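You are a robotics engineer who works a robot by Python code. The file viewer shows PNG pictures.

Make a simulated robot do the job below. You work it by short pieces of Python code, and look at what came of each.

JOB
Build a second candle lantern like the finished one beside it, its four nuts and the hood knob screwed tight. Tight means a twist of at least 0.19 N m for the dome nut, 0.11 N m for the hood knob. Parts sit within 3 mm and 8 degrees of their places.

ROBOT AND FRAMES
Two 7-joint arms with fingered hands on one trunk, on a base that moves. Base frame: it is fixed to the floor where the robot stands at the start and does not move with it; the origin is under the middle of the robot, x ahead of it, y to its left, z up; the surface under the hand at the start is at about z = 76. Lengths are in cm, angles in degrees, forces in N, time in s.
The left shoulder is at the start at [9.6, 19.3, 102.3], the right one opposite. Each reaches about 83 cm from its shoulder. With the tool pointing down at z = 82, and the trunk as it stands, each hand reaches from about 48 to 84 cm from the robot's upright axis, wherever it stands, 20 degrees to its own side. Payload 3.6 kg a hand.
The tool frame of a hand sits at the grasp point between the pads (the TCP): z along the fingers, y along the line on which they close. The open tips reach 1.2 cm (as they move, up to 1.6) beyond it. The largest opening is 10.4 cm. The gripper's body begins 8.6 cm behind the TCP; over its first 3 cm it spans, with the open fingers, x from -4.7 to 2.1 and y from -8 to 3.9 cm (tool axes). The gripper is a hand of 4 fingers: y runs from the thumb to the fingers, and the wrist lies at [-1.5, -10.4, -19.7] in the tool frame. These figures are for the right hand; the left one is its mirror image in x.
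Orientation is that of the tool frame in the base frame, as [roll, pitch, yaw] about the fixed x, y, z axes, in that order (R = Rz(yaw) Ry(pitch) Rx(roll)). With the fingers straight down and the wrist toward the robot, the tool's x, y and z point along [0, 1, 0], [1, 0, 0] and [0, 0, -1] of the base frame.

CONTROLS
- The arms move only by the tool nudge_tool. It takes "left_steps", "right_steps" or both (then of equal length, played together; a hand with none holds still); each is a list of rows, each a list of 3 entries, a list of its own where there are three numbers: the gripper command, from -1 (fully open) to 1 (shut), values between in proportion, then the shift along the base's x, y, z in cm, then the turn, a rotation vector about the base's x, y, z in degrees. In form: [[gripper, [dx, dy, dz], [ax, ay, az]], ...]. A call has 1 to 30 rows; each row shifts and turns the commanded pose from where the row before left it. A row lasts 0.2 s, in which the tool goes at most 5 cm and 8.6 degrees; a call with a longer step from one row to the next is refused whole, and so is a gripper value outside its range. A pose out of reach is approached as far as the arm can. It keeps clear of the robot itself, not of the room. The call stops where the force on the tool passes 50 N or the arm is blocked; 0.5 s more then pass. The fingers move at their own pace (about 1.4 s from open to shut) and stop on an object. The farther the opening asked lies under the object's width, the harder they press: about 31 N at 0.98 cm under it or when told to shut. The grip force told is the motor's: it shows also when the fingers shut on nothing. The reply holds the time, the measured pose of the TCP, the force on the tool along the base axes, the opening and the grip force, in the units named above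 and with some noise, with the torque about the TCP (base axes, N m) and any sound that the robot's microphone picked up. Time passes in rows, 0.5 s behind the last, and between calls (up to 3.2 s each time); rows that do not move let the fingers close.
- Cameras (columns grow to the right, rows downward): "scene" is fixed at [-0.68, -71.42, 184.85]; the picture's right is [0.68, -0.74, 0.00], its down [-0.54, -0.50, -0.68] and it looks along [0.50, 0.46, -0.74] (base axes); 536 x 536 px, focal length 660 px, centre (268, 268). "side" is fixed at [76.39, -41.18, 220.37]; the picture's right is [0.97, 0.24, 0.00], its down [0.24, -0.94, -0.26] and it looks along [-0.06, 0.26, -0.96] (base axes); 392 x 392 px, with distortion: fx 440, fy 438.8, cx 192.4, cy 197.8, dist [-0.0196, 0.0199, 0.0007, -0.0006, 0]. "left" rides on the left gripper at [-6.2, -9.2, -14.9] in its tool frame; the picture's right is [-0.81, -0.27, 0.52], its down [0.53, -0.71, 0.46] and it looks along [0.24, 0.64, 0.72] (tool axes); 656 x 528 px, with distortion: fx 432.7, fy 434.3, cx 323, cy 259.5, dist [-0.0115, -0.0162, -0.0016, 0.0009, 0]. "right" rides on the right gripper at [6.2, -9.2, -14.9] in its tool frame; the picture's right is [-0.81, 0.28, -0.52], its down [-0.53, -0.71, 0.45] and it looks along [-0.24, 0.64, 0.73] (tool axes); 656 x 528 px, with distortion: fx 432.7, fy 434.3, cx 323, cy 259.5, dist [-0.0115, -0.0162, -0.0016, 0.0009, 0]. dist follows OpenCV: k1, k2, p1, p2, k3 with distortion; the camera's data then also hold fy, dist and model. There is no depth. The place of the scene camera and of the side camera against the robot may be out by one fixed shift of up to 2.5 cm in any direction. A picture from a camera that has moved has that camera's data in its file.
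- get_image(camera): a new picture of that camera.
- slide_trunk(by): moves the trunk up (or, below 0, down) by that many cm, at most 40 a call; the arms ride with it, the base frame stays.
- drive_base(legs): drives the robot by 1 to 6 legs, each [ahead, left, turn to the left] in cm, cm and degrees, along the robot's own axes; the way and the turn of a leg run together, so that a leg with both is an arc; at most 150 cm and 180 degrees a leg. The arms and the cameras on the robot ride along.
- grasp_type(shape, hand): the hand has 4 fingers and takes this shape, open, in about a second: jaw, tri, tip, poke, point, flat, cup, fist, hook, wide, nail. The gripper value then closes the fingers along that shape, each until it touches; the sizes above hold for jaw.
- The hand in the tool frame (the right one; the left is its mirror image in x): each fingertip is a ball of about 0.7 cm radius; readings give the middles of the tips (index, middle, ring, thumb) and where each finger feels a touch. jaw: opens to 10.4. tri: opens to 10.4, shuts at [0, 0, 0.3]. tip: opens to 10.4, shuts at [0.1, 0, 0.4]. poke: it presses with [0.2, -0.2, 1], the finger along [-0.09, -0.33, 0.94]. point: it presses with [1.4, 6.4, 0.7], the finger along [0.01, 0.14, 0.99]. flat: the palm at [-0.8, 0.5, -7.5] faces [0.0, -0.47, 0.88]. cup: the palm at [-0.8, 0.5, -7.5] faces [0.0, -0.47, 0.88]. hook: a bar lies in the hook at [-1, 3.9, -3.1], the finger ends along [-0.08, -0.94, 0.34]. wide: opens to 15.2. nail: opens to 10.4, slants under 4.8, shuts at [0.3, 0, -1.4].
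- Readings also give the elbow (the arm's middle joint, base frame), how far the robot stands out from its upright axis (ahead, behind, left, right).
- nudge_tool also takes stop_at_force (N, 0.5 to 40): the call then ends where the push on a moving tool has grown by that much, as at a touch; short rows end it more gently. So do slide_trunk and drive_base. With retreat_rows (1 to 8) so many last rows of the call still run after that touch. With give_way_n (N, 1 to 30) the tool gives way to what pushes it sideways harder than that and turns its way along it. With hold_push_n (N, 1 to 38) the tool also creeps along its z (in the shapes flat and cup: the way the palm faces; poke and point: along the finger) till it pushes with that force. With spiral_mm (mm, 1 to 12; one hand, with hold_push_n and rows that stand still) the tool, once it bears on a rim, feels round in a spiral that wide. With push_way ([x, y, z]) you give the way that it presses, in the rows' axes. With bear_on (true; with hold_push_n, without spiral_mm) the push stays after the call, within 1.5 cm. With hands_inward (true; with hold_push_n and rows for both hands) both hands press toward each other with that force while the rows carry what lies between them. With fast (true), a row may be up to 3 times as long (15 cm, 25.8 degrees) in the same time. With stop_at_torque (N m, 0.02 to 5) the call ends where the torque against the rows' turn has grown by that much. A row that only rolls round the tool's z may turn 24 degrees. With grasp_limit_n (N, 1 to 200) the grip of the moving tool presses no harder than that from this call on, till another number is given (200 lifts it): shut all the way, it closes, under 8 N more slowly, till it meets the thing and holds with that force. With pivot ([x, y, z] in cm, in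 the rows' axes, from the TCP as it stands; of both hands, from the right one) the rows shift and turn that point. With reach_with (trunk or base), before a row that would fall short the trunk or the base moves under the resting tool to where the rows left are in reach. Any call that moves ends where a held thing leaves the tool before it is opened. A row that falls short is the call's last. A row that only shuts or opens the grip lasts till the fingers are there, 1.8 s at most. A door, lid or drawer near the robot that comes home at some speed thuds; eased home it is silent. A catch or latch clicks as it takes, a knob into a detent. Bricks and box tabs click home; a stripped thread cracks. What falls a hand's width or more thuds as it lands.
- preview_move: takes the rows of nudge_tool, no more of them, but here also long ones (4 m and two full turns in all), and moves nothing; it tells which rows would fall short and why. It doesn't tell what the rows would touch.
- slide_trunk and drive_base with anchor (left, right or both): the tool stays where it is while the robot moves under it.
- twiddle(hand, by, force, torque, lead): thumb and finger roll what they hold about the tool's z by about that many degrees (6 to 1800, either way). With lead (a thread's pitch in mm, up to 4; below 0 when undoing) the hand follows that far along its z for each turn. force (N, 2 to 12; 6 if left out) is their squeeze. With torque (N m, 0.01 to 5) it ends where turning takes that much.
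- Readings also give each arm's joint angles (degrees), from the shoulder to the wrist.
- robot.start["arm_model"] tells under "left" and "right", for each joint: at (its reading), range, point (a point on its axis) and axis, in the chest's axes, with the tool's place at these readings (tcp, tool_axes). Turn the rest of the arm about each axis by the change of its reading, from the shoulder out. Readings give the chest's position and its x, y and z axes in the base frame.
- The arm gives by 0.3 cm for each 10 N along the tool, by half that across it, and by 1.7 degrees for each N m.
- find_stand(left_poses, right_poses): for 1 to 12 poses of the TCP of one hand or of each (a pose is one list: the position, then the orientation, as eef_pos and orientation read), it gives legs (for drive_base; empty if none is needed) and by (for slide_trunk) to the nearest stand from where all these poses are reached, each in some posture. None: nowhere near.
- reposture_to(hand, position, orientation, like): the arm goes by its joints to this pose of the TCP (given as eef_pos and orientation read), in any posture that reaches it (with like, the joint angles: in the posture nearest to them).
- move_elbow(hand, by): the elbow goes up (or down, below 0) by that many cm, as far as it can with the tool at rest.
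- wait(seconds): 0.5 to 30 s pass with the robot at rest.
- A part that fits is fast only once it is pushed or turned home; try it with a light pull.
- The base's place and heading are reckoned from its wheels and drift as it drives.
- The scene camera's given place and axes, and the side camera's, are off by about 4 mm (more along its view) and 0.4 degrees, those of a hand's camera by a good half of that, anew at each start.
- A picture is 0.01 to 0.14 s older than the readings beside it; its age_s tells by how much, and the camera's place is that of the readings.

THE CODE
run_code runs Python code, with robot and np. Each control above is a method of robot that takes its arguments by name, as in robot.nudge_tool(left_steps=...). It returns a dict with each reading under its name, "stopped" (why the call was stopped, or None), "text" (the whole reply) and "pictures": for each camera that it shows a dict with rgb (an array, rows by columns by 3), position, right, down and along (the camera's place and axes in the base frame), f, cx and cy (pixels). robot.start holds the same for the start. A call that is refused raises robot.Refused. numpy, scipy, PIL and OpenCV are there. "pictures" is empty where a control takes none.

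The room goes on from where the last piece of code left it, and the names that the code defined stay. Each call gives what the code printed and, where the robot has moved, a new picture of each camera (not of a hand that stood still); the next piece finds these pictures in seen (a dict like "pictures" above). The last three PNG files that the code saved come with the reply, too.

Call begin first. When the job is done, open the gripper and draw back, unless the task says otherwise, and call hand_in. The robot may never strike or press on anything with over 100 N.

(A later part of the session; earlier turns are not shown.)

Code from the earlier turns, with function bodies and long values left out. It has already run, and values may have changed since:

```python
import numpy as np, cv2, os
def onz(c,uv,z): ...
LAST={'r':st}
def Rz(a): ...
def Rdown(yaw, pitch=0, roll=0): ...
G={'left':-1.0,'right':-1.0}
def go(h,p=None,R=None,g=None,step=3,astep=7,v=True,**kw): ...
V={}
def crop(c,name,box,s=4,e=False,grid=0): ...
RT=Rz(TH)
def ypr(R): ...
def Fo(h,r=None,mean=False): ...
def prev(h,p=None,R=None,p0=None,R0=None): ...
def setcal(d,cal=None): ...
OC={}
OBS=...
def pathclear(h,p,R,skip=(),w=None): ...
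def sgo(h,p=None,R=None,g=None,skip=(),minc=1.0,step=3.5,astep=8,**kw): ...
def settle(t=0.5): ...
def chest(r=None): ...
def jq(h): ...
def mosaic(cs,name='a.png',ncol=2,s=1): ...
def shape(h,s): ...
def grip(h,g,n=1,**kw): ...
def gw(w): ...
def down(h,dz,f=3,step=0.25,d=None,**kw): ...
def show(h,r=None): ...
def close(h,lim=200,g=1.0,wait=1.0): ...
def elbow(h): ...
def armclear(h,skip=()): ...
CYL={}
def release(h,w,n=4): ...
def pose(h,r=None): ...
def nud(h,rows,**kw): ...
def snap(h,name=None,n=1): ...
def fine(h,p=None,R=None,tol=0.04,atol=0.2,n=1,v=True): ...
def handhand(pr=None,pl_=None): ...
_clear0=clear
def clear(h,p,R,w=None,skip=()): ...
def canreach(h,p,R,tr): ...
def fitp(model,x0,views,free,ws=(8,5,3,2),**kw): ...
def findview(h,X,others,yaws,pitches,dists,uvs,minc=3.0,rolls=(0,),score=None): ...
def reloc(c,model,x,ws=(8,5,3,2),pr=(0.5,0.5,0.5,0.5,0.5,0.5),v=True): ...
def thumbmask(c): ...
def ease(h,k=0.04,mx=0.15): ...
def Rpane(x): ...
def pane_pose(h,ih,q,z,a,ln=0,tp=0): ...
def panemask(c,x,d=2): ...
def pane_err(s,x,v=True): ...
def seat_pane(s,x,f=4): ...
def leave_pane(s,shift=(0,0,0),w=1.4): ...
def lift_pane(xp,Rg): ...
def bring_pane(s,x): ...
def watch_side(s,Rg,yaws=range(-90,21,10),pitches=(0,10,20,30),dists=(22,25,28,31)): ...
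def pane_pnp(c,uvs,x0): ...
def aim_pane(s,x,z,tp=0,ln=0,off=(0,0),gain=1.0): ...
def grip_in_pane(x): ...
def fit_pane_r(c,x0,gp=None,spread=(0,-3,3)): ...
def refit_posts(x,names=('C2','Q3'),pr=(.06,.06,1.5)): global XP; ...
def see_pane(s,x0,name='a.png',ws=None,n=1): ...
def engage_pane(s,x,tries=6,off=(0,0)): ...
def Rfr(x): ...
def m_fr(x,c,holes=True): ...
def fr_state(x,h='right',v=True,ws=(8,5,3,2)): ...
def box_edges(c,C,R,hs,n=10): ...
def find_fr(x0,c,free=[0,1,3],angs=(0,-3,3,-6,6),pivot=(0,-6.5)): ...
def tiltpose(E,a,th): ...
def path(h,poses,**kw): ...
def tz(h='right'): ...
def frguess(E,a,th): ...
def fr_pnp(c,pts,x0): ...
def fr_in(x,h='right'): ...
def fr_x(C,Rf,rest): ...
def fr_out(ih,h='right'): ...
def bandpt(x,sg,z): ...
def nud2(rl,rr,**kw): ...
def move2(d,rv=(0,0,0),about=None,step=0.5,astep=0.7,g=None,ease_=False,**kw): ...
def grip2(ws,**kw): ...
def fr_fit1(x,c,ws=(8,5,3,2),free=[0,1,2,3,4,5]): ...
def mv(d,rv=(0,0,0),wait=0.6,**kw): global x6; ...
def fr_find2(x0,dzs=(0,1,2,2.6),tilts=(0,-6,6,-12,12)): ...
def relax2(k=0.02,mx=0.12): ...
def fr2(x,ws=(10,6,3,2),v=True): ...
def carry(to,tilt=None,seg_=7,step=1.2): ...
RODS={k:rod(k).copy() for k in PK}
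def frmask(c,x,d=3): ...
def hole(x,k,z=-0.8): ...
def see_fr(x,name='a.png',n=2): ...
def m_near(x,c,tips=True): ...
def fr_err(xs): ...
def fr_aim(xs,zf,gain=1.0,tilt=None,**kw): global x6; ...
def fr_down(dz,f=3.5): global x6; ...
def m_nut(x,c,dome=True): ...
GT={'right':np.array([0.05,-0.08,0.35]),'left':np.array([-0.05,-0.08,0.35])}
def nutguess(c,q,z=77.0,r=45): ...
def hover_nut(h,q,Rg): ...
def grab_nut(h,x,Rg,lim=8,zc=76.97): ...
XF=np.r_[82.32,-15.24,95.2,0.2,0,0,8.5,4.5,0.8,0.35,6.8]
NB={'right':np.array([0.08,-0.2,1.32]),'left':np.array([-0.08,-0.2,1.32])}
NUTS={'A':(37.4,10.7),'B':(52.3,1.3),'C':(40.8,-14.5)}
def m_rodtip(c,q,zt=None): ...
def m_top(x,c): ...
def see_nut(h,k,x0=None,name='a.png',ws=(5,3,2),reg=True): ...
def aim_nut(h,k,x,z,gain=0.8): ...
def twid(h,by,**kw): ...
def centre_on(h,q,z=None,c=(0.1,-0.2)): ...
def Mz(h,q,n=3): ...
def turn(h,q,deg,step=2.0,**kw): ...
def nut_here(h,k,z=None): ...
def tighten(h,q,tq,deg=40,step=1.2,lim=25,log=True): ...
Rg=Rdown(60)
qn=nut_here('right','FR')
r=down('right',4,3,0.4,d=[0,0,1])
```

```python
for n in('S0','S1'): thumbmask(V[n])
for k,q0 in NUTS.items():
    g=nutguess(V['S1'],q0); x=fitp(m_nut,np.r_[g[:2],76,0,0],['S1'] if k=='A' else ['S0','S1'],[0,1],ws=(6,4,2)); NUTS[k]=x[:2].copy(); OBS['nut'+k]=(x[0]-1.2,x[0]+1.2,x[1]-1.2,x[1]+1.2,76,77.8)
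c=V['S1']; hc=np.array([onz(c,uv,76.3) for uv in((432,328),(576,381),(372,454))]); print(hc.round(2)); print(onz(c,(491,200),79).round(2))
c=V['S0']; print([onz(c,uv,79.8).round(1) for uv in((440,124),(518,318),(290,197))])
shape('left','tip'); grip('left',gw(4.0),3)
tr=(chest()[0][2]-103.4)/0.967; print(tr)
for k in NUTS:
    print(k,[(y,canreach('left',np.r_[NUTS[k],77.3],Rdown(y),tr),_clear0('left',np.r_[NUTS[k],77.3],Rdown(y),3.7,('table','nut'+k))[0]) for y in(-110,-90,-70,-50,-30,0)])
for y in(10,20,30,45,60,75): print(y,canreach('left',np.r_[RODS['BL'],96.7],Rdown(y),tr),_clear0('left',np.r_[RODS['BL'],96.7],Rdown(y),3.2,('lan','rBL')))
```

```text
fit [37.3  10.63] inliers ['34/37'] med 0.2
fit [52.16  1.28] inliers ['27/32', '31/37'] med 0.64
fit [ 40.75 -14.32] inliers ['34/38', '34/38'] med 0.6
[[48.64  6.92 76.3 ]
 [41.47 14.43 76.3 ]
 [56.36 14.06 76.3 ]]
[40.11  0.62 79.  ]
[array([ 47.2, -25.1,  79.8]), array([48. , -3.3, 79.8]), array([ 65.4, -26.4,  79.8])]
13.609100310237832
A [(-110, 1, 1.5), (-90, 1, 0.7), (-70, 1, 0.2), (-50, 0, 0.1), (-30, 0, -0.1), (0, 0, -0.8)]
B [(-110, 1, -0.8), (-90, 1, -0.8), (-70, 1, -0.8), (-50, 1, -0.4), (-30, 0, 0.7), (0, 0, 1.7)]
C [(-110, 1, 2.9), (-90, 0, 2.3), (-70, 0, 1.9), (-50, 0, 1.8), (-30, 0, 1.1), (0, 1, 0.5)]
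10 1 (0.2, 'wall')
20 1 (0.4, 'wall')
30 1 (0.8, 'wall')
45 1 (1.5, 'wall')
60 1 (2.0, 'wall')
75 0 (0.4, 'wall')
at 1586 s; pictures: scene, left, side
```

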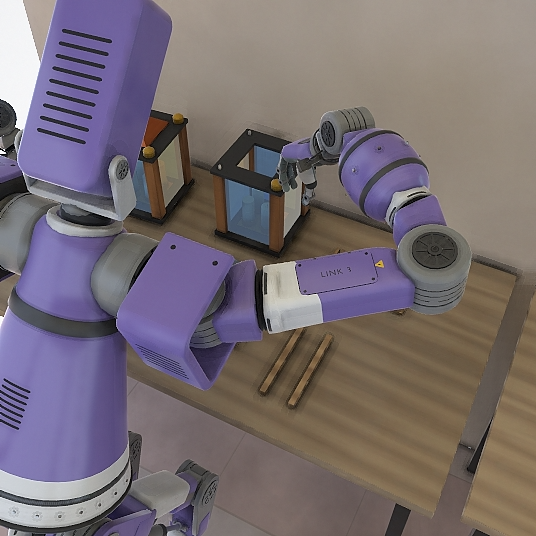

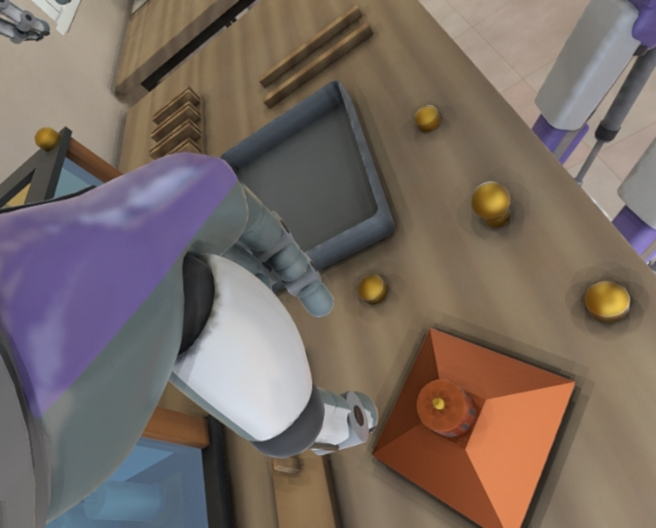

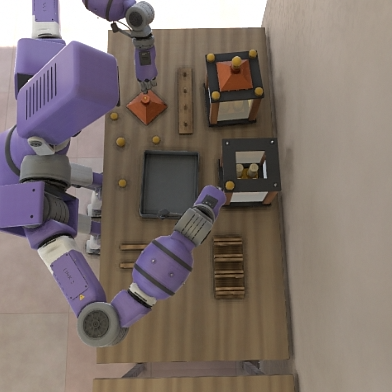

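```python
OBS.pop('hood'); OBS['tray']=(46.8,66,-27.7,-3.0,76,79.9); OBS['stand']=(60.3,65.3,2.5,30,76,79.5)
CYL['hood0']=(48.9,14.25,7.5,77.5); CYL['hood1']=(48.9,14.25,5.8,79.3); CYL['hood2']=(48.9,14.25,3.8,81); CYL['hood3']=(48.9,14.25,1.7,84.5)
OBS.pop('nutA'); Rg=Rdown(-100)
sgo('left',[41,13,88],Rg); print(jq('left'),elbow('left'))
xn=hover_nut('left',NUTS['A'],Rg); print(jq('left'),elbow('left'),clear('left',np.r_[xn[:2],77.3],Rg,skip=('table',)))
grab_nut('left',xn,Rg,zc=77.0)
```

```text
l p [40.98 13.01 88.01] ypr [-100.     0.1    0. ] F [-1.1 -0.2  0.8] M [-0.03 -0.01  0.  ] w 4.09 gf 0.1 
[ 91.6 110.1 -88.3 139.8 117.7 -58.9 -87. ] [ 20.33  34.57 119.53]
l p [37.31 10.52 82.36] ypr [-100.    0.   -0.] F [-0.   0.7 -0.3] M [-0.01 -0.02 -0.02] w 4.09 gf 0.0 
fit [37.34 10.68] inliers ['22/27'] med 0.38
l p [37.37 10.59 79.92] ypr [-100.    -0.1    0. ] F [-1.3 -0.1  0.2] M [ 0.01  0.02 -0.02] w 4.09 gf 0.0 
fit [37.31 10.66] inliers ['19/23'] med 0.24
[  81.3  103.2 -101.1  140.1  100.9  -40.4  -85.2] [ 23.53  35.46 117.65] (2.8, 'hood0')
   >> stopped in row 10 (left hand): the force on the tool changed by as much as was asked; 
l p [37.32 10.54 77.16] ypr [-100.    -0.1    0.3] F [-0.7 -0.3  1. ] M [0.01 0.02 0.02] w 4.1 gf 0.1 
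[[-0.07, 2.71, 0.44], [0.92, -0.36, -4.7], [2.58, -0.68, -5.57], [-0.05, -2.8, 0.33]]
l p [37.32 10.54 77.16] ypr [-100.    -0.1    0.3] F [0.  0.2 1.5] M [-0.06  0.02  0.01] w 2.2 gf 7.7 touch [[0.01, 1.54, 0.47], None, None, [-0.28, -1.07, 0.18]]
[[-0.01, 1.77, 0.46], [0.92, -0.44, -5.1], [2.49, -0.65, -5.85], [-0.06, -1.63, 0.14]]
l p [37.35 10.55 80.19] ypr [-100.    -0.1    0.4] F [-0.4  0.  -0.4] M [ 0.02 -0.01 -0.01] w 2.2 gf 7.8 touch [[0.11, 1.34, 0.29], None, None, [-0.21, -1.09, 0.2]]
at 1597 s; pictures: scene, left, side, a.png
```

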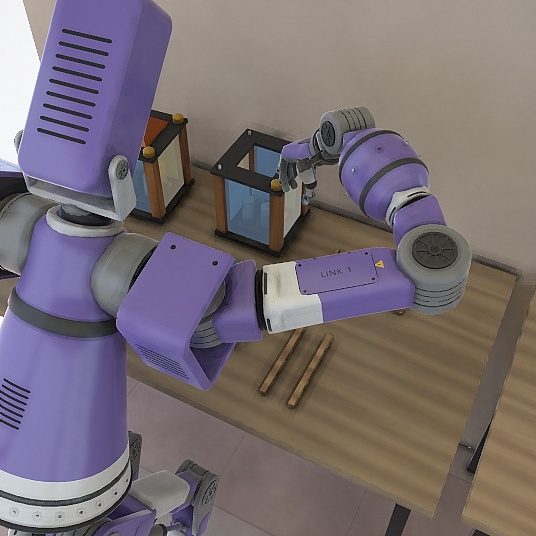

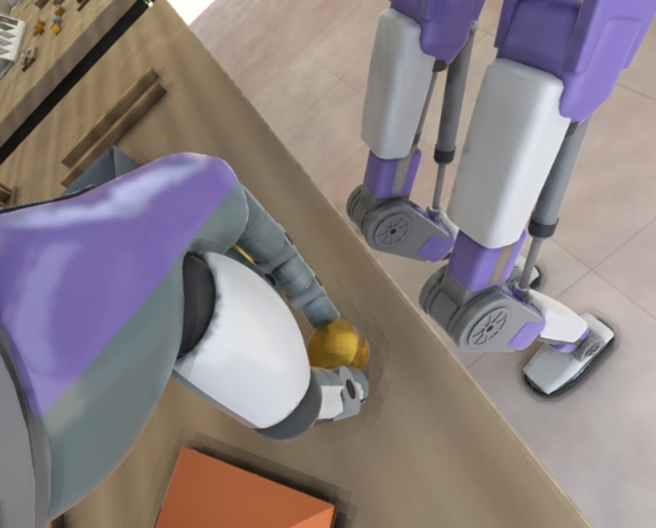

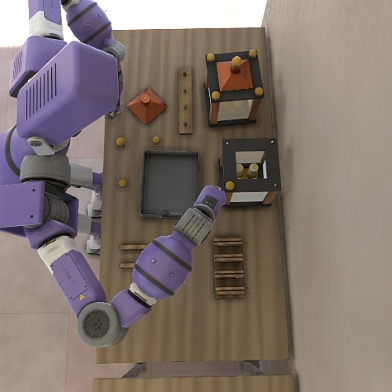

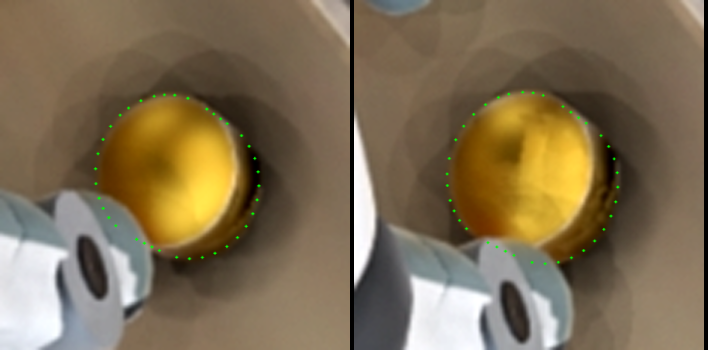

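```python
import inspect
print(NB,GT,OBS,CYL)
show('left');show('right')
```

```text
{'right': array([ 0.08, -0.2 ,  1.32]), 'left': array([-0.08, -0.2 ,  1.32])} {'right': array([ 0.05, -0.08,  0.35]), 'left': array([-0.05, -0.08,  0.35])} {'wall': (94.8, 200, -200, 200, 0, 300), 'table': (33.2, 94.2, -72.6, 46.4, 70, 76), 'fin': (69.8, 88.5, 5.6, 24.5, 76, 97.4), 'finknob': (76.8, 80.6, 13.2, 17, 76, 105.5), 'rack': (69.8, 81.6, -54.5, -33, 76, 79.5), 'tray': (46.8, 66, -27.7, -3.0, 76, 79.9), 'st1': (40.7, 58.7, -43.4, -42.2, 76, 77.5), 'st2': (40.7, 58.7, -37.4, -36.2, 76, 77.5), 'lan': (73.8, 90.9, -23.8, -6.7, 76, 95.25), 'knob': (38.7, 41.7, -1.4, 1.6, 76, 80.5), 'nutB': (np.float64(50.96350644398866), np.float64(53.36350644398867), np.float64(0.0767642804905273), np.float64(2.476764280490527), 76, 77.8), 'nutC': (np.float64(39.55268796445724), np.float64(41.95268796445725), np.float64(-15.520016094775784), np.float64(-13.120016094775785), 76, 77.8), 'stand': (60.3, 65.3, 2.5, 30, 76, 79.5)} {'rFL': (np.float64(75.47452344288877), np.float64(-8.463327628345137), 0.3, 96.2), 'rFR': (np.float64(75.57), np.float64(-22.04), 1.2, 97.05), 'rBL': (np.float64(89.08492855090397), np.float64(-8.436808903226472), 0.3, 96.2), 'rBR': (np.float64(89.14299906999541), np.float64(-22.003978282646717), 0.3, 96.2), 'hood0': (48.9, 14.25, 7.5, 77.5), 'hood1': (48.9, 14.25, 5.8, 79.3), 'hood2': (48.9, 14.25, 3.8, 81), 'hood3': (48.9, 14.25, 1.7, 84.5)}
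l p [37.35 10.55 80.19] ypr [-100.    -0.1    0.4] F [-0.1  0.1 -0.9] M [ 0.02 -0.01  0.02] w 2.2 gf 7.9 touch [[0.02, 1.42, 0.35], None, None, [-0.27, -1.07, 0.13]]
r p [ 68.04 -30.04 102.87] ypr [60.1 -0.1 -0.1] F [ 0.1 -0.  -0. ] M [ 0.01 -0.01 -0.01] w 3.69 gf 0.0
at 1597 s; pictures: none, as the robot has not moved
```

```python
for h,k in(('left','BL'),('right','BL'),('right','BR'),('left','BR')):
    print(h,k)
    for y in range(-90,91,15):
        R=Rdown(y); p=np.r_[RODS[k],98.0]-R@NB[h]; 
        print('  ',y,_clear0(h,p,R,2.4,('r'+k,'lan')),_clear0(h,p,R,3.6,('r'+k,'lan')),canreach(h,p,R,13.6),canreach(h,p+[0,0,2.5],R,13.6),canreach(h,p,R,13.6-6),canreach(h,p,R,13.6+6))
print(LAST['r']['text'])
```

```text
left BL
   -90 (-0.6, 'wall') (-0.6, 'wall') 0 0 0 0
   -75 (0.2, 'wall') (0.2, 'wall') 0 0 1 0
   -60 (-0.3, 'wall') (-0.3, 'wall') 1 1 1 1
   -45 (-0.5, 'wall') (-0.5, 'wall') 1 1 1 1
   -30 (-0.3, 'wall') (-0.3, 'wall') 1 1 1 1
   -15 (0.2, 'wall') (0.0, 'wall') 1 1 1 1
   0 (0.3, 'wall') (-0.1, 'wall') 1 1 1 1
   15 (0.5, 'wall') (0.1, 'wall') 1 1 1 1
   30 (0.9, 'wall') (0.6, 'wall') 1 1 1 1
   45 (1.4, 'wall') (1.3, 'wall') 1 1 1 1
   60 (2.0, 'wall') (2.0, 'wall') 1 1 1 0
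   75 (0.4, 'wall') (0.4, 'wall') 0 0 0 0
   90 (-1.6, 'wall') (-1.6, 'wall') 0 0 0 0
right BL
   -90 (-1.6, 'wall') (-1.6, 'wall') 0 0 0 0
   -75 (0.4, 'wall') (0.4, 'wall') 0 0 0 0
   -60 (1.9, 'wall') (1.6, 'wall') 0 0 0 0
   -45 (1.1, 'wall') (0.7, 'wall') 0 0 0 0
   -30 (0.5, 'wall') (0.1, 'wall') 1 1 1 0
   -15 (0.3, 'wall') (-0.2, 'wall') 1 1 1 1
   0 (0.0, 'wall') (-0.4, 'wall') 1 1 1 1
   15 (-0.1, 'wall') (-0.5, 'wall') 1 1 1 1
   30 (-0.3, 'wall') (-0.3, 'wall') 1 1 1 1
   45 (-0.5, 'wall') (-0.5, 'wall') 1 1 1 1
   60 (-0.3, 'wall') (-0.3, 'wall') 1 0 1 0
   75 (0.2, 'wall') (0.2, 'wall') 0 0 0 0
   90 (-0.6, 'wall') (-0.6, 'wall') 0 0 0 0
right BR
   -90 (-1.6, 'wall') (-1.6, 'wall') 0 0 0 0
   -75 (0.4, 'wall') (0.4, 'wall') 0 0 0 0
   -60 (1.8, 'wall') (1.6, 'wall') 1 1 1 1
   -45 (1.0, 'wall') (0.7, 'wall') 1 1 1 1
   -30 (0.4, 'wall') (0.1, 'wall') 1 1 1 1
   -15 (0.2, 'wall') (-0.2, 'wall') 1 1 1 1
   0 (-0.0, 'wall') (-0.5, 'wall') 1 1 1 1
   15 (-0.1, 'wall') (-0.5, 'wall') 1 1 1 1
   30 (-0.4, 'wall') (-0.4, 'wall') 1 1 1 1
   45 (-0.5, 'wall') (-0.5, 'wall') 1 1 1 1
   60 (-0.4, 'wall') (-0.4, 'wall') 1 1 1 1
   75 (0.1, 'wall') (0.1, 'wall') 0 0 1 0
   90 (-0.6, 'wall') (-0.6, 'wall') 0 0 0 0
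left BR
   -90 (-0.6, 'wall') (-0.6, 'wall') 0 0 0 0
   -75 (0.1, 'wall') (0.1, 'wall') 0 0 0 0
   -60 (-0.4, 'wall') (-0.4, 'wall') 0 0 1 0
   -45 (-0.5, 'wall') (-0.5, 'wall') 1 1 1 1
   -30 (-0.4, 'wall') (-0.4, 'wall') 1 1 1 1
   -15 (0.1, 'wall') (-0.0, 'wall') 1 1 1 1
   0 (0.3, 'wall') (-0.2, 'wall') 1 1 1 1
   15 (0.4, 'wall') (-0.0, 'wall') 1 1 1 1
   30 (0.9, 'wall') (0.5, 'wall') 0 0 1 0
   45 (1.3, 'wall') (1.3, 'wall') 0 0 0 0
   60 (1.9, 'wall') (1.9, 'wall') 0 0 0 0
   75 (0.4, 'wall') (0.4, 'wall') 0 0 0 0
   90 (-1.6, 'wall') (-1.6, 'wall') 0 0 0 0
time_s: 1596.5
left_eef_pos: [33.2, 20.18, 80.2]
left_orientation: [-179.9, -0.4, 5.5]
left_contact_force: [-0.9, 0.0, -0.4]
left_mean force: [-0.11, 0.05, -0.87]
left_moment: [0.02, 0.0, 0.02]
left_gripper_width: 2.2
left_finger_force: 7.9
left_shape: tip
left_fingertips: [[-0.01, 1.77, 0.46], [0.94, -0.27, -5.92], [2.46, -0.43, -6.64], [-0.06, -1.63, 0.14]]
left_touch: [[0.02, 1.42, 0.35], -, -, [-0.27, -1.07, 0.13]]
left_joint angles: [80.3, 103.6, -100.0, 140.2, 102.1, -40.2, -86.3]
left_elbow: [13.33, 40.61, 118.02]
right_eef_pos: [73.56, -10.75, 102.82]
right_orientation: [-179.8, 0.1, 165.7]
right_contact_force: [0.0, 0.8, 0.1]
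right_mean force: [0.06, 0.0, -0.04]
right_moment: [0.01, -0.01, -0.01]
right_gripper_width: 3.69
right_finger_force: 0.0
right_shape: tri
right_fingertips: [[0.93, 2.56, 0.41], [-0.91, 2.53, 0.47], [-2.5, -0.71, -5.45], [-0.01, -2.55, 0.38]]
right_joint angles: [134.5, 62.9, -95.5, 114.2, 105.7, -58.2, -10.1]
right_elbow: [58.52, -46.42, 119.75]
trunk travel left (down, up): [-39.0, 14.7]
robot x, y, heading: [23.72, -8.6, 15.6]
stands out: [53.1, 26.1, 57.0, 52.5]
chest position: [28.83, -7.37, 116.56]
chest axes: [[0.8414, 0.2369, -0.4858], [-0.271, 0.9626, 0.0], [0.4676, 0.1316, 0.8741]]
at 1597 s; pictures: none, as the robot has not moved
```

```python
h='left'
sgo(h,[39,10.5,90],Rdown(-90),step=2.5,skip=('knob',))
sgo(h,[55,6,100],Rdown(-20),step=3)
print(jq(h),elbow(h),armclear(h))
sgo(h,[70,-4,103],Rdown(25),step=3)
print(jq(h),elbow(h),armclear(h),handhand())
c=snap(h,'U0',2); crop(c,'a.png',[300,150,656,450],2)
```

```text
Traceback (most recent call last):
  File "code207", line 2, in <module>
    sgo(h,[39,10.5,90],Rdown(-90),step=2.5,skip=('knob',))
    ~~~^^^^^^^^^^^^^^^^^^^^^^^^^^^^^^^^^^^^^^^^^^^^^^^^^^^
  File "code13", line 80, in sgo
    if not t.startswith('every row is in reach'): raise RuntimeError('reach: '+t[:700])
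                                                  ^^^^^^^^^^^^^^^^^^^^^^^^^^^^^^^^^^^^^
RuntimeError: reach: left hand would fall short: row 1 (row 1: joint 4 at its end (1 is at the shoulder); short by 6.3 cm and 6.0 degrees; the last pose is in reach with the trunk moved by 5.0 cm; with reach_with the robot looks for a place from which the rows are in reach)
left fingertips at the last pose, as now bent (base frame): [[35.3, 18.8, 89.7], [35.6, 21.1, 96.0], [37.2, 21.6, 96.7], [34.3, 22.1, 89.9]]
at 1597 s; pictures: scene, side
```

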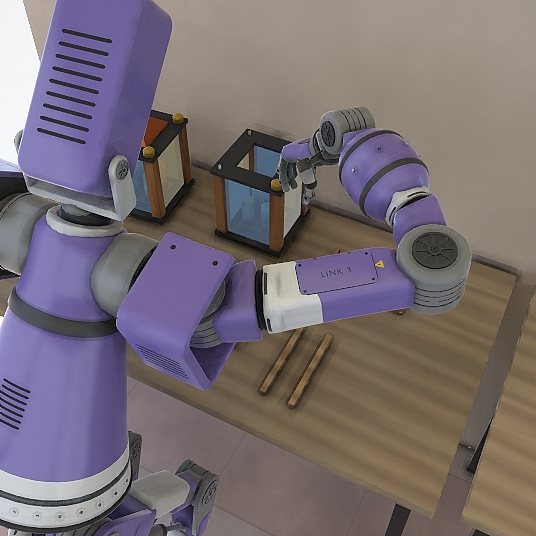

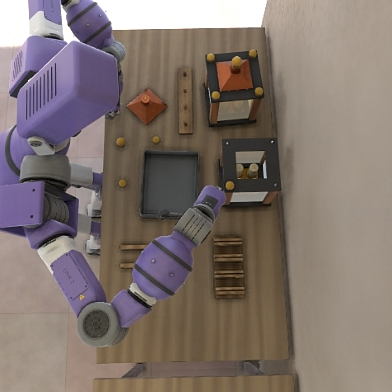

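```python
h='left'
for p,R in(([38,18,84],Rdown(-100)),([38,20,88],Rdown(-100)),([40,20,89],Rdown(-100))):
    print(p,pathclear(h,np.array(p,float),R),prev(h,np.array(p,float),R)[:150])
```

```text
[38, 18, 84] (3.5, 'table') every row is in reach
left fingertips at the last pose, as now bent (base frame): [[32.0, 25.7, 83.7], [32.7, 27.9, 90.0], [34.3, 28.2, 90.7], [31.6, 
[38, 20, 88] (3.9, 'table') every row is in reach
left fingertips at the last pose, as now bent (base frame): [[31.5, 27.7, 87.7], [32.2, 29.8, 94.0], [33.8, 30.1, 94.7], [31.0, 
[40, 20, 89] (4.0, 'table') every row is in reach
left fingertips at the last pose, as now bent (base frame): [[33.4, 28.2, 88.7], [34.1, 30.4, 95.0], [35.7, 30.6, 95.7], [33.0,
at 1597 s; pictures: scene, side
```

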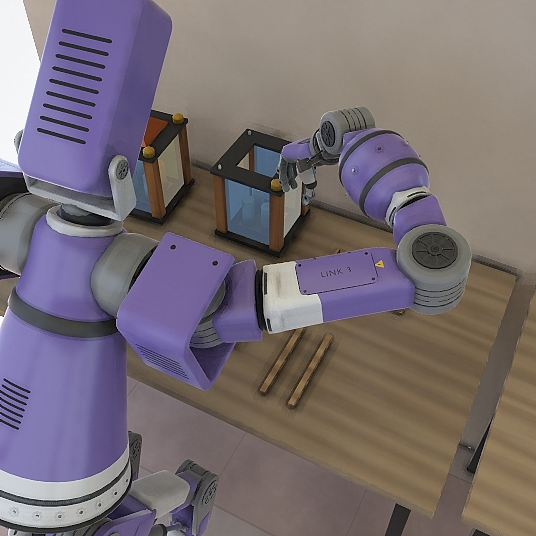

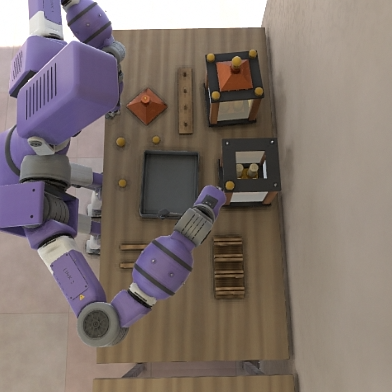

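```python
h='left'
sgo(h,[38,20,89],Rdown(-100),step=2.5)
sgo(h,[52,18,96],Rdown(-70),step=3)
print(jq(h),elbow(h),armclear(h))
sgo(h,[62,2,102],Rdown(-25),step=3)
print(jq(h),elbow(h),armclear(h),handhand())
sgo(h,[76,-5,103],Rdown(20),step=3)
print(jq(h),elbow(h),armclear(h),handhand())
```

```text
l p [37.98 19.99 88.96] ypr [-100.    -0.    -0.1] F [ 0.1 -0.3 -0.8] M [ 0.05 -0.01  0.01] w 2.15 gf 8.1 touch [[0.04, 1.26, 0.31], None, None, [-0.06, -1.22, 0.22]]
l p [52.01 18.02 95.99] ypr [-70.1  -0.1  -0.1] F [-0.1 -0.6  0. ] M [-0.    0.02 -0.02] w 2.15 gf 7.8 touch [[-0.03, 1.18, 0.3], None, None, [-0.06, -1.17, 0.23]]
[ 88.3 107.4 -65.4 125.1 127.1 -60.4 -62.2] [ 22.25  34.93 120.45] (26.2, 'fin')
l p [ 62.01   2.01 102.03] ypr [-25.   0.  -0.] F [-0.5  0.9 -1.6] M [-0.01 -0.03  0.01] w 2.11 gf 8.1 touch [[-0.03, 1.28, 0.24], None, None, [-0.09, -1.21, 0.23]]
[ 96.1  66.8 -49.7 138.7  73.3 -81.9  42.6] [ 41.32  32.25 111.93] (23.2, 'fin') 23.7
l p [ 76.03  -5.02 103.02] ypr [20.1 -0.1 -0. ] F [ 0.3  0.2 -0.9] M [-0.02  0.01  0.  ] w 2.11 gf 7.4 touch [[-0.03, 1.3, 0.31], None, None, [-0.08, -1.23, 0.22]]
[ 116.3   31.8  -72.8  106.4   54.  -105.2   84.1] [ 55.55  18.64 115.  ] (16.0, 'finknob') 12.1
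at 1604 s; pictures: scene, left, side
```

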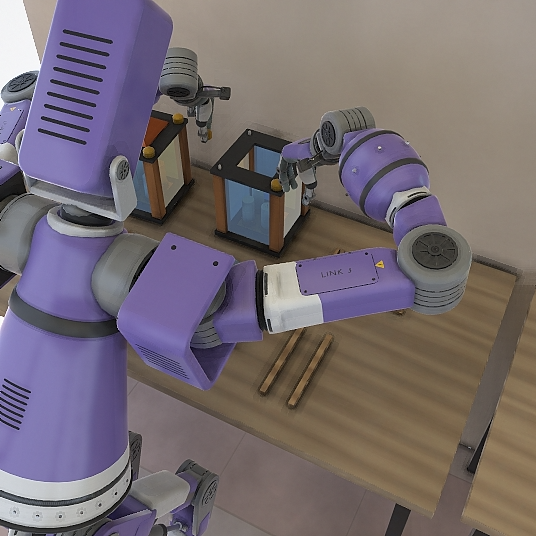

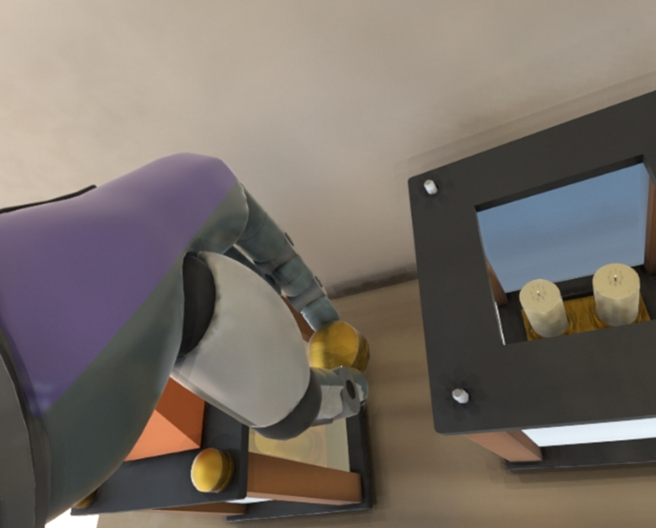

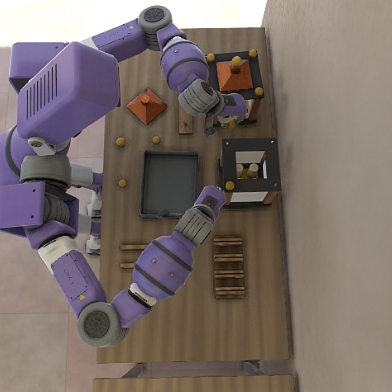

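```python
k='BL'; Rg=Rdown(55); NB['left']=np.array([-0.05,0.05,1.2])
pt=np.r_[RODS[k],98.2]-Rg@NB['left']
others=[(pt,Rg),(pt+[0,0,-1],Rdown(25)),(pt+[0,0,-1],Rdown(62)),(pt+[-5,1,4],Rdown(45))]
def sc(v,d): return d+25*abs(v[2])+8*abs(v[1])
L=findview('right',np.r_[RODS[k],96.3],others,range(-30,61,15),(20,35,50,65),(18,21,24,28),[(170,290),(120,200),(200,150),(100,350)],score=sc)
print(len(L))
for s_,p,R,info in L[:12]: print(round(s_,1),p.round(1),info,(p+R@OC['right']).round(1),canreach('right',p,R,13.6))
```

```text
2
31.5 [ 78.7 -16.1 101.7] (0, 65, 0, 28, (100, 350), 3.2, 4.3) [ 61.3 -10.   99.7] 1
36.9 [ 87.2 -21.3 101.7] (45, 65, 0, 28, (100, 350), 3.1, 4.7) [ 70.6 -29.2  99.7] 1
at 1604 s; pictures: none, as the robot has not moved
```

```python
L=findview('right',np.r_[RODS[k],96.3],others,range(-45,61,15),(10,25,40,55,65),(20,24,28,32),[(170,290),(90,200),(200,120),(70,330),(100,430)],score=sc,minc=2.5)
print(len(L))
for s_,p,R,info in L[:14]: print(round(s_,1),p.round(1),info,(p+R@OC['right']).round(1),canreach('right',p,R,13.6))
```

```text
43
31.6 [ 88.2 -19.5 101. ] (30, 65, 0, 24, (70, 330), 2.6, 4.1) [ 70.1 -22.8  99. ] 1
31.8 [ 78.8 -18.  101.5] (0, 65, 0, 28, (70, 330), 2.6, 5.2) [ 61.5 -11.9  99.5] 1
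31.9 [ 76.7 -15.1 101.5] (-15, 65, 0, 28, (70, 330), 3.0, 4.6) [61.5 -4.6 99.5] 1
33.9 [ 75.4 -11.6 101.5] (-30, 65, 0, 28, (70, 330), 3.1, 3.8) [63.5  2.4 99.5] 1
35.4 [ 70.5 -13.4  96.7] (-30, 55, 0, 32, (90, 200), 2.9, 9.9) [58.4  0.7 97.8] 1
35.6 [ 85.  -21.9 101.5] (30, 65, 0, 28, (70, 330), 3.0, 4.9) [ 66.9 -25.2  99.5] 1
35.8 [ 74.9 -18.5 101.9] (0, 65, 0, 32, (70, 330), 2.8, 7.6) [ 57.5 -12.4  99.9] 1
35.9 [ 72.7 -14.5 101.9] (-15, 65, 0, 32, (70, 330), 3.9, 7.1) [57.6 -4.1 99.9] 1
37.3 [69.8 -8.4 96.7] (-45, 55, 0, 32, (90, 200), 3.3, 9.8) [61.8  8.3 97.8] 0
37.9 [ 71.7 -10.1 101.9] (-30, 65, 0, 32, (70, 330), 4.3, 7.2) [59.8  3.9 99.9] 1
38.7 [ 84.1 -27.   96.7] (30, 55, 0, 32, (90, 200), 3.0, 11.2) [ 65.9 -30.4  97.8] 1
39.5 [ 72.9 -18.2 100.3] (-15, 40, 0, 32, (90, 200), 3.3, 8.0) [ 58.5  -8.  105.8] 1
39.6 [ 81.8 -24.3 101.9] (30, 65, 0, 32, (70, 330), 3.6, 6.1) [ 63.7 -27.6  99.9] 1
39.7 [ 71.9  -5.5 101.9] (-45, 65, 0, 32, (70, 330), 4.5, 7.2) [64.  11.1 99.9] 0
at 1604 s; pictures: none, as the robot has not moved
```

```python
h='right'
s_,p,R,info=L[1]
sgo(h,[72,-26,104],Rdown(25,25)); print(jq(h),elbow(h),armclear(h),handhand())
sgo(h,p+[-2,-2,1],R); print(jq(h),elbow(h),armclear(h),handhand())
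sgo(h,p,R); print(jq(h),elbow(h),armclear(h),handhand())
print(pathclear('left',pt+[-4,0,3.5],Rdown(45)),prev('left',pt+[-4,0,3.5],Rdown(45))[:200])
```

```text
r p [ 71.97 -26.05 104.02] ypr [25. 25.  0.] F [-0.4  0.   0.1] M [ 0.03 -0.02  0.04] w 3.69 gf 0.1 
[128.5  64.7 -95.5 134.4  41.2 -50.8  65.6] [ 43.81 -60.87 117.67] (28.6, 'lan') 10.1
r p [ 76.88 -20.04 102.47] ypr [ 0.1 65.  -0.1] F [0.5 0.9 0.6] M [-0.01 -0.04 -0.02] w 3.69 gf 0.1 
[100.4  35.8 -99.8 124.9 -36.4 -94.   96.8] [ 53.16 -49.89 106.3 ] (15.8, 'lan') 8.7
r p [ 78.82 -18.04 101.48] ypr [ 0.1 65.  -0.2] F [-0.1  0.  -0.2] M [ 0.01 -0.01 -0.02] w 3.69 gf 0.0 
[ 99.5  31.5 -98.8 118.6 -36.  -92.1  97.6] [ 53.92 -48.09 105.76] (13.7, 'lan') 8.0
(5.4, 'hand') every row is in reach
left fingertips at the last pose, as now bent (base frame): [[85.0, 16.1, 102.5], [83.3, 14.8, 108.8], [81.8, 15.5, 109.5], [83.5, 13.2, 102.6]]
at 1607 s; pictures: scene, right, side
```

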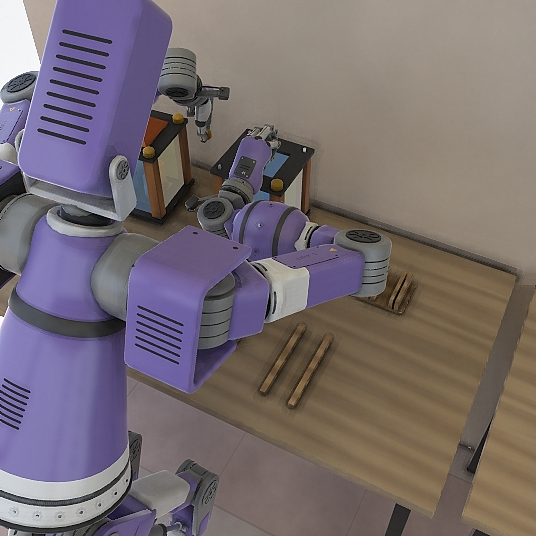

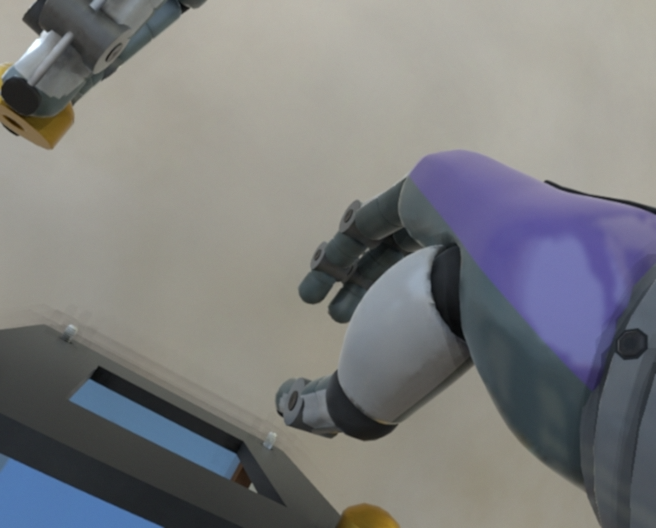

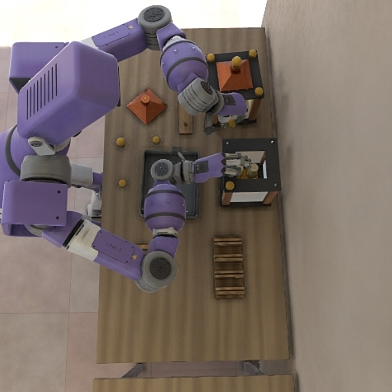

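```python
h='left'
sgo(h,pt+[-4,0,3.0],Rdown(45),step=2.5); print(jq(h),elbow(h),armclear(h),handhand())
sgo(h,pt,Rg,skip=('rBL',),step=1.0,astep=3,stop_at_force=4); print(jq(h),elbow(h),armclear(h),handhand()); settle()
x=see_nut(h,k,ws=(8,5,3,2))
```

```text
l p [ 85.04  -8.45 102.42] ypr [45.   0.   0.1] F [-0.5 -0.6 -1.3] M [ 0.   -0.02  0.01] w 2.15 gf 8.5 touch [[0.03, 1.33, 0.26], None, None, [-0.12, -1.12, 0.14]]
[ 121.6   10.3  -79.9   67.4   50.1 -105.8   93. ] [ 58.67   7.35 116.97] (16.2, 'finknob') 5.3
l p [89.05 -8.41 99.39] ypr [55.   0.1 -0. ] F [ 0.3 -0.6 -0.2] M [-0.02 -0.01  0.  ] w 2.15 gf 8.0 touch [[-0.07, 1.32, 0.35], None, None, [-0.09, -1.05, 0.29]]
[120.2  -0.8 -82.7  42.3  47.8 -99.2  92.6] [ 58.6    1.1  116.38] (11.8, 'wall') 5.8
   nut off [0.04 0.05] bottom above frame 2.88 tilt [1.  2.4] sc 15 22 in hand [-0.06  0.06  1.31]
at 1612 s; pictures: scene, left, side, a.png
```

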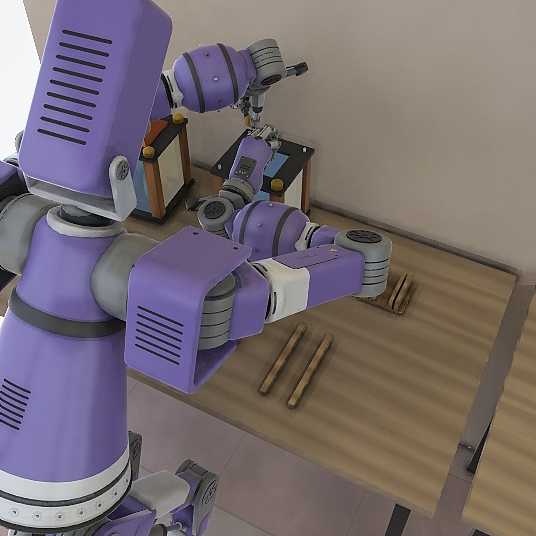

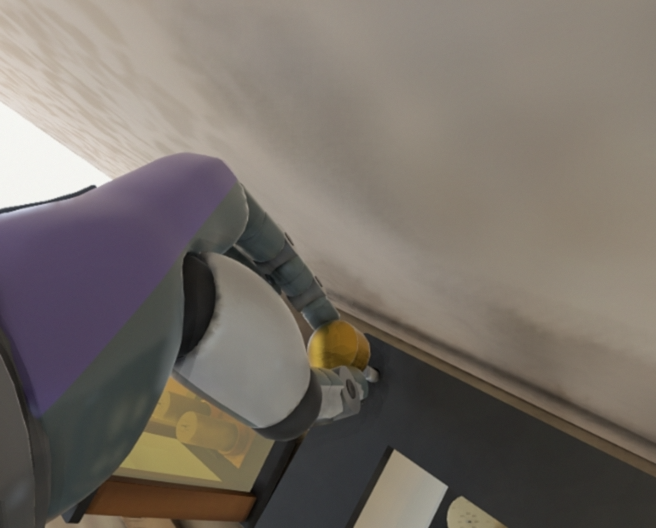

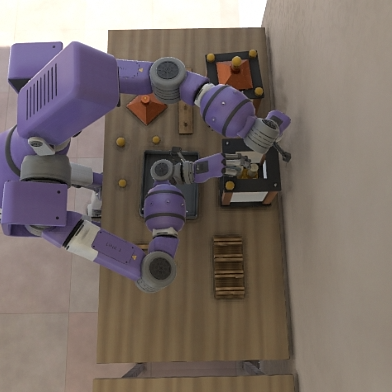

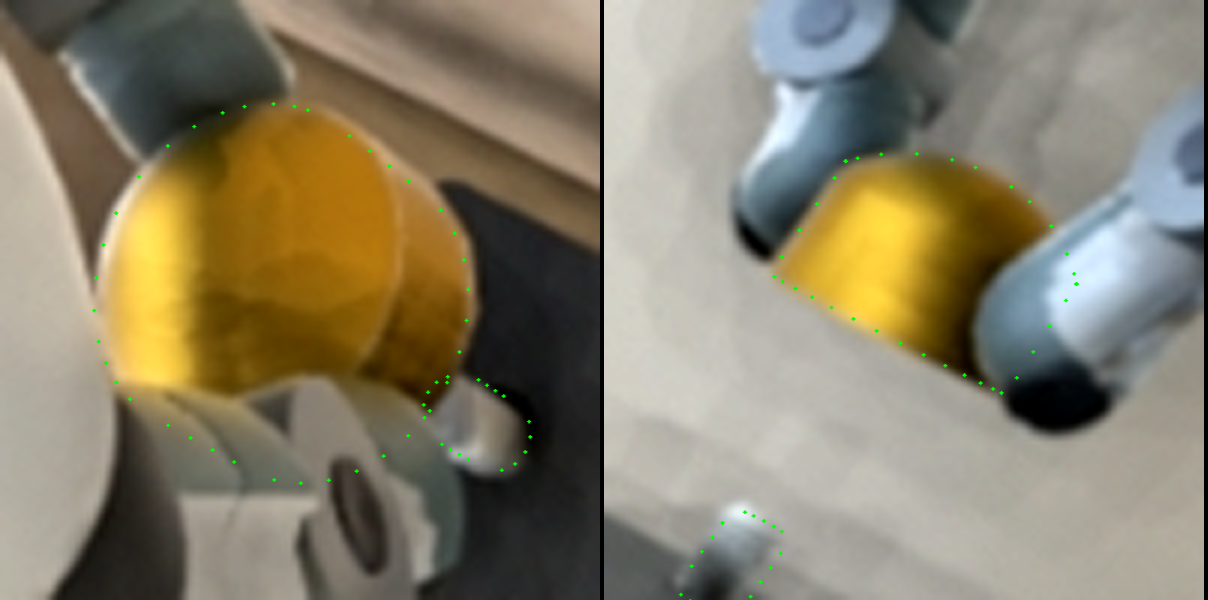

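```python
x=aim_nut(h,k,x,96.9,0.6); show(h)
x=aim_nut(h,k,x,96.4,0.4); show(h)
```

```text
nut off [-0.02 -0.13] bottom above frame 1.68 tilt [0.9 0.9] sc 16 27 in hand [-0.11 -0.04  1.31]
l p [88.99 -8.51 98.19] ypr [54.9  1.6  0.3] F [-0.4 -0.5 -0.6] M [ 0.03 -0.01 -0.01] w 2.15 gf 8.0 touch [[-0.08, 1.26, 0.3], None, None, [-0.09, -1.17, 0.21]]
   nut off [0.01 0.11] bottom above frame 1.25 tilt [0.6 1. ] sc 17 24 in hand [-0.07  0.06  1.32]
l p [88.98 -8.38 97.76] ypr [54.8  2.   0.2] F [-0.3 -0.  -0.5] M [ 0.01 -0.    0.01] w 2.15 gf 8.2 touch [[-0.04, 1.31, 0.31], None, None, [-0.14, -1.06, 0.16]]
at 1614 s; pictures: scene, left, side, a.png
```

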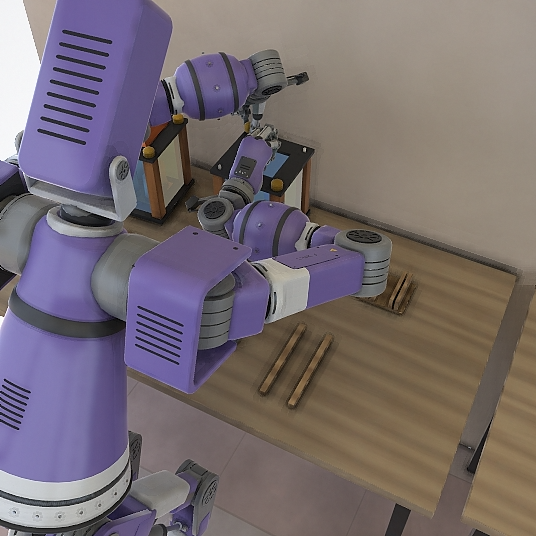

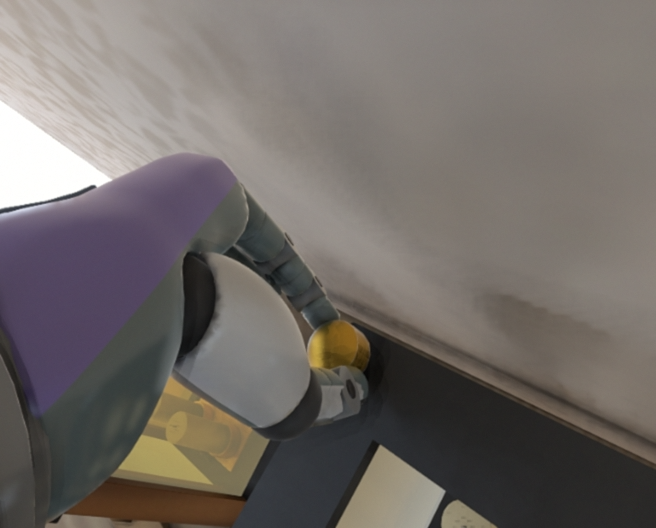

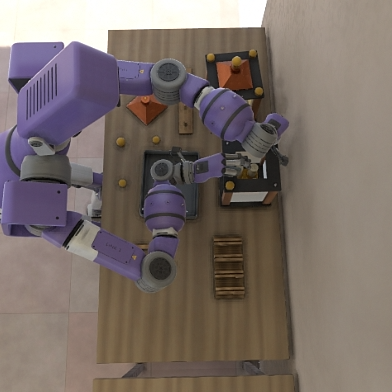

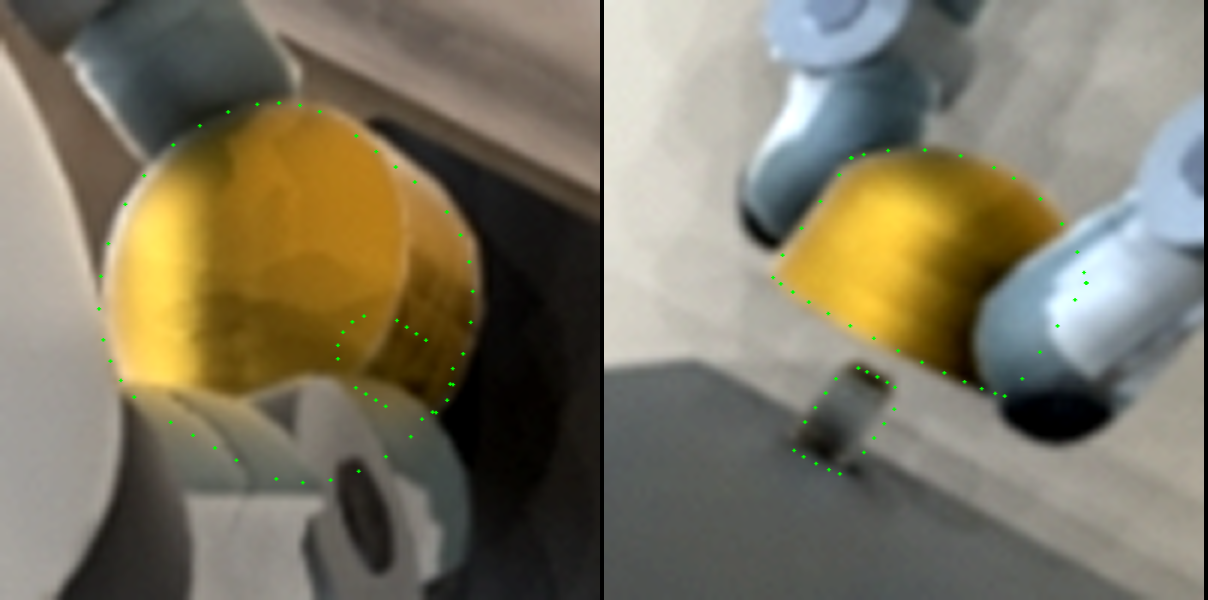

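```python
nud(h,[[G[h],[0,-0.04,0],[0,0,0]]]); 
r=down(h,1.1,2.5,0.08); settle(); x=see_nut(h,k); show(h)
```

```text
>> stopped in row 12 (left hand): the force on the tool changed by as much as was asked; 
l p [88.88 -8.45 97.01] ypr [54.7  1.9  0.2] F [-0.2  0.4 -1.7] M [-0.01 -0.02 -0.02] w 2.2 gf 8.1 touch [[0.06, 1.31, 0.28], None, None, [-0.04, -1.16, 0.26]]
   nut off [-0.17  0.06] bottom above frame 0.41 tilt [1. 0.] sc 15 18 in hand [0.01 0.03 1.4 ]
l p [88.88 -8.45 97.01] ypr [54.7  1.9  0.2] F [-1.3  0.2 -2.4] M [-0.01 -0.04 -0.02] w 2.2 gf 7.9 touch [[-0.06, 1.29, 0.13], None, None, [-0.14, -1.1, 0.16]]
at 1618 s; pictures: scene, left, side, a.png
```

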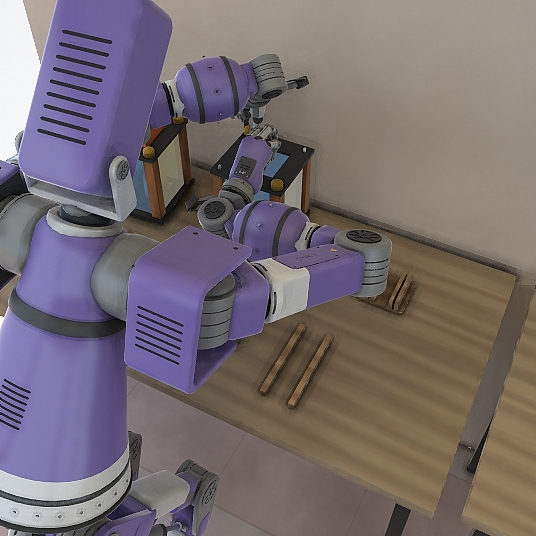

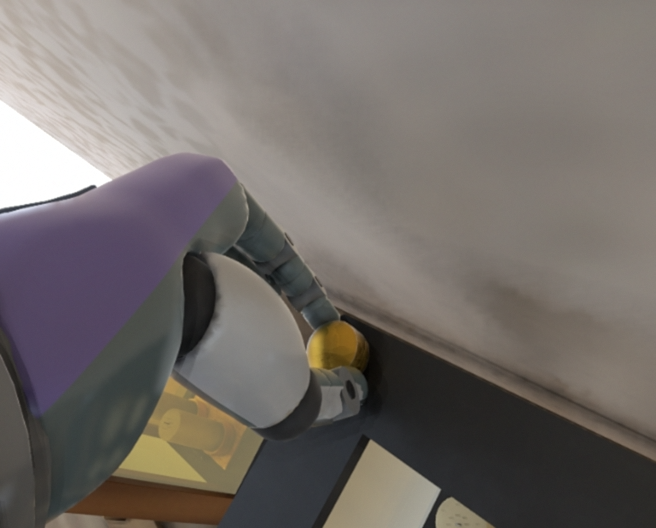

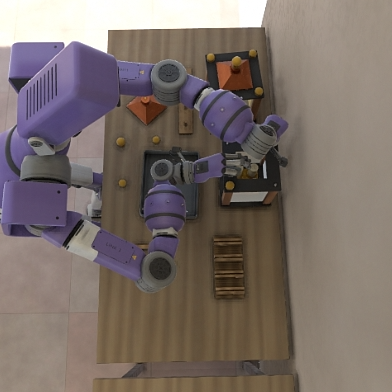

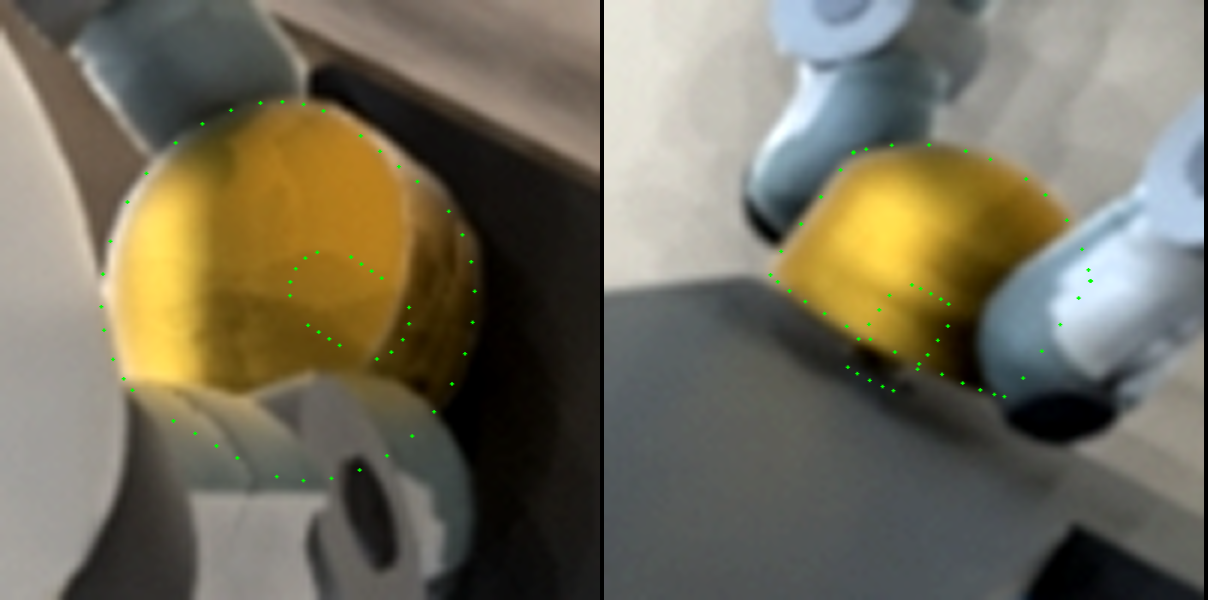

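```python
p,R=pose(h); B=p+R@np.array([0,0.03,1.35]); Ru=Rdown(55,0.5); fine(h,B-Ru@np.array([0,0.03,1.35])+[0.04,0,0],Ru)
r=twid(h,180,force=6,torque=0.05,lead=1.0); print(r['text'][:600]); settle()
x=see_nut(h,k,np.r_[RODS[k],95.55,0,0])
```

```text
l p [88.94 -8.43 97.01] ypr [55.1  0.5  0.1] F [-2.   0.8 -1.9] M [ 0.01  0.02 -0.02] w 2.2 gf 8.3 touch [[-0.01, 1.19, 0.3], None, None, [-0.06, -1.23, 0.2]]
   >> fingers rolled: 179.0 | strokes: 7
l p [89.08 -8.38 96.92] ypr [55.4  0.8  0.1] F [ 0.  -0.9 -0.1] M [0.01 0.04 0.04] w 3.06 gf 0.2 
time_s: 1633.0
left_eef_pos: [88.08, 15.73, 96.92]
left_orientation: [179.2, -0.1, 160.9]
left_contact_force: [0.3, -0.9, -0.1]
left_moment: [0.0, 0.04, 0.04]
left_gripper_width: 3.06
left_finger_force: 0.2
left_shape: tip
left_fingertips: [[-0.06, 2.21, 0.44], [0.98, -0.33, -5.14], [2.48, -0.52, -5.92], [0.02, -2.13, 0.34]]
left_joint angles: [117.7, -0.9, -83.1, 42.5, 46.1, -97.9, 94.3]
left_elbow: [56.51, 17.04, 115.05]
right_eef_pos: [80.77, 3.63, 101.58]
right_orientation: [114.9, 0.3, 105.5]
right_contact_force: [-0.4, 0.0, 0.4]
right_moment: [-0.01, -0.01, 0.03]
right_gripper_width: 3.6
   nut off [-0.05  0.08] bottom above frame 0.35 tilt [-0.6  0.8] sc 14 16 in hand [ 0.05 -0.03  1.37]
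at 1634 s; pictures: scene, left, side, a.png
```

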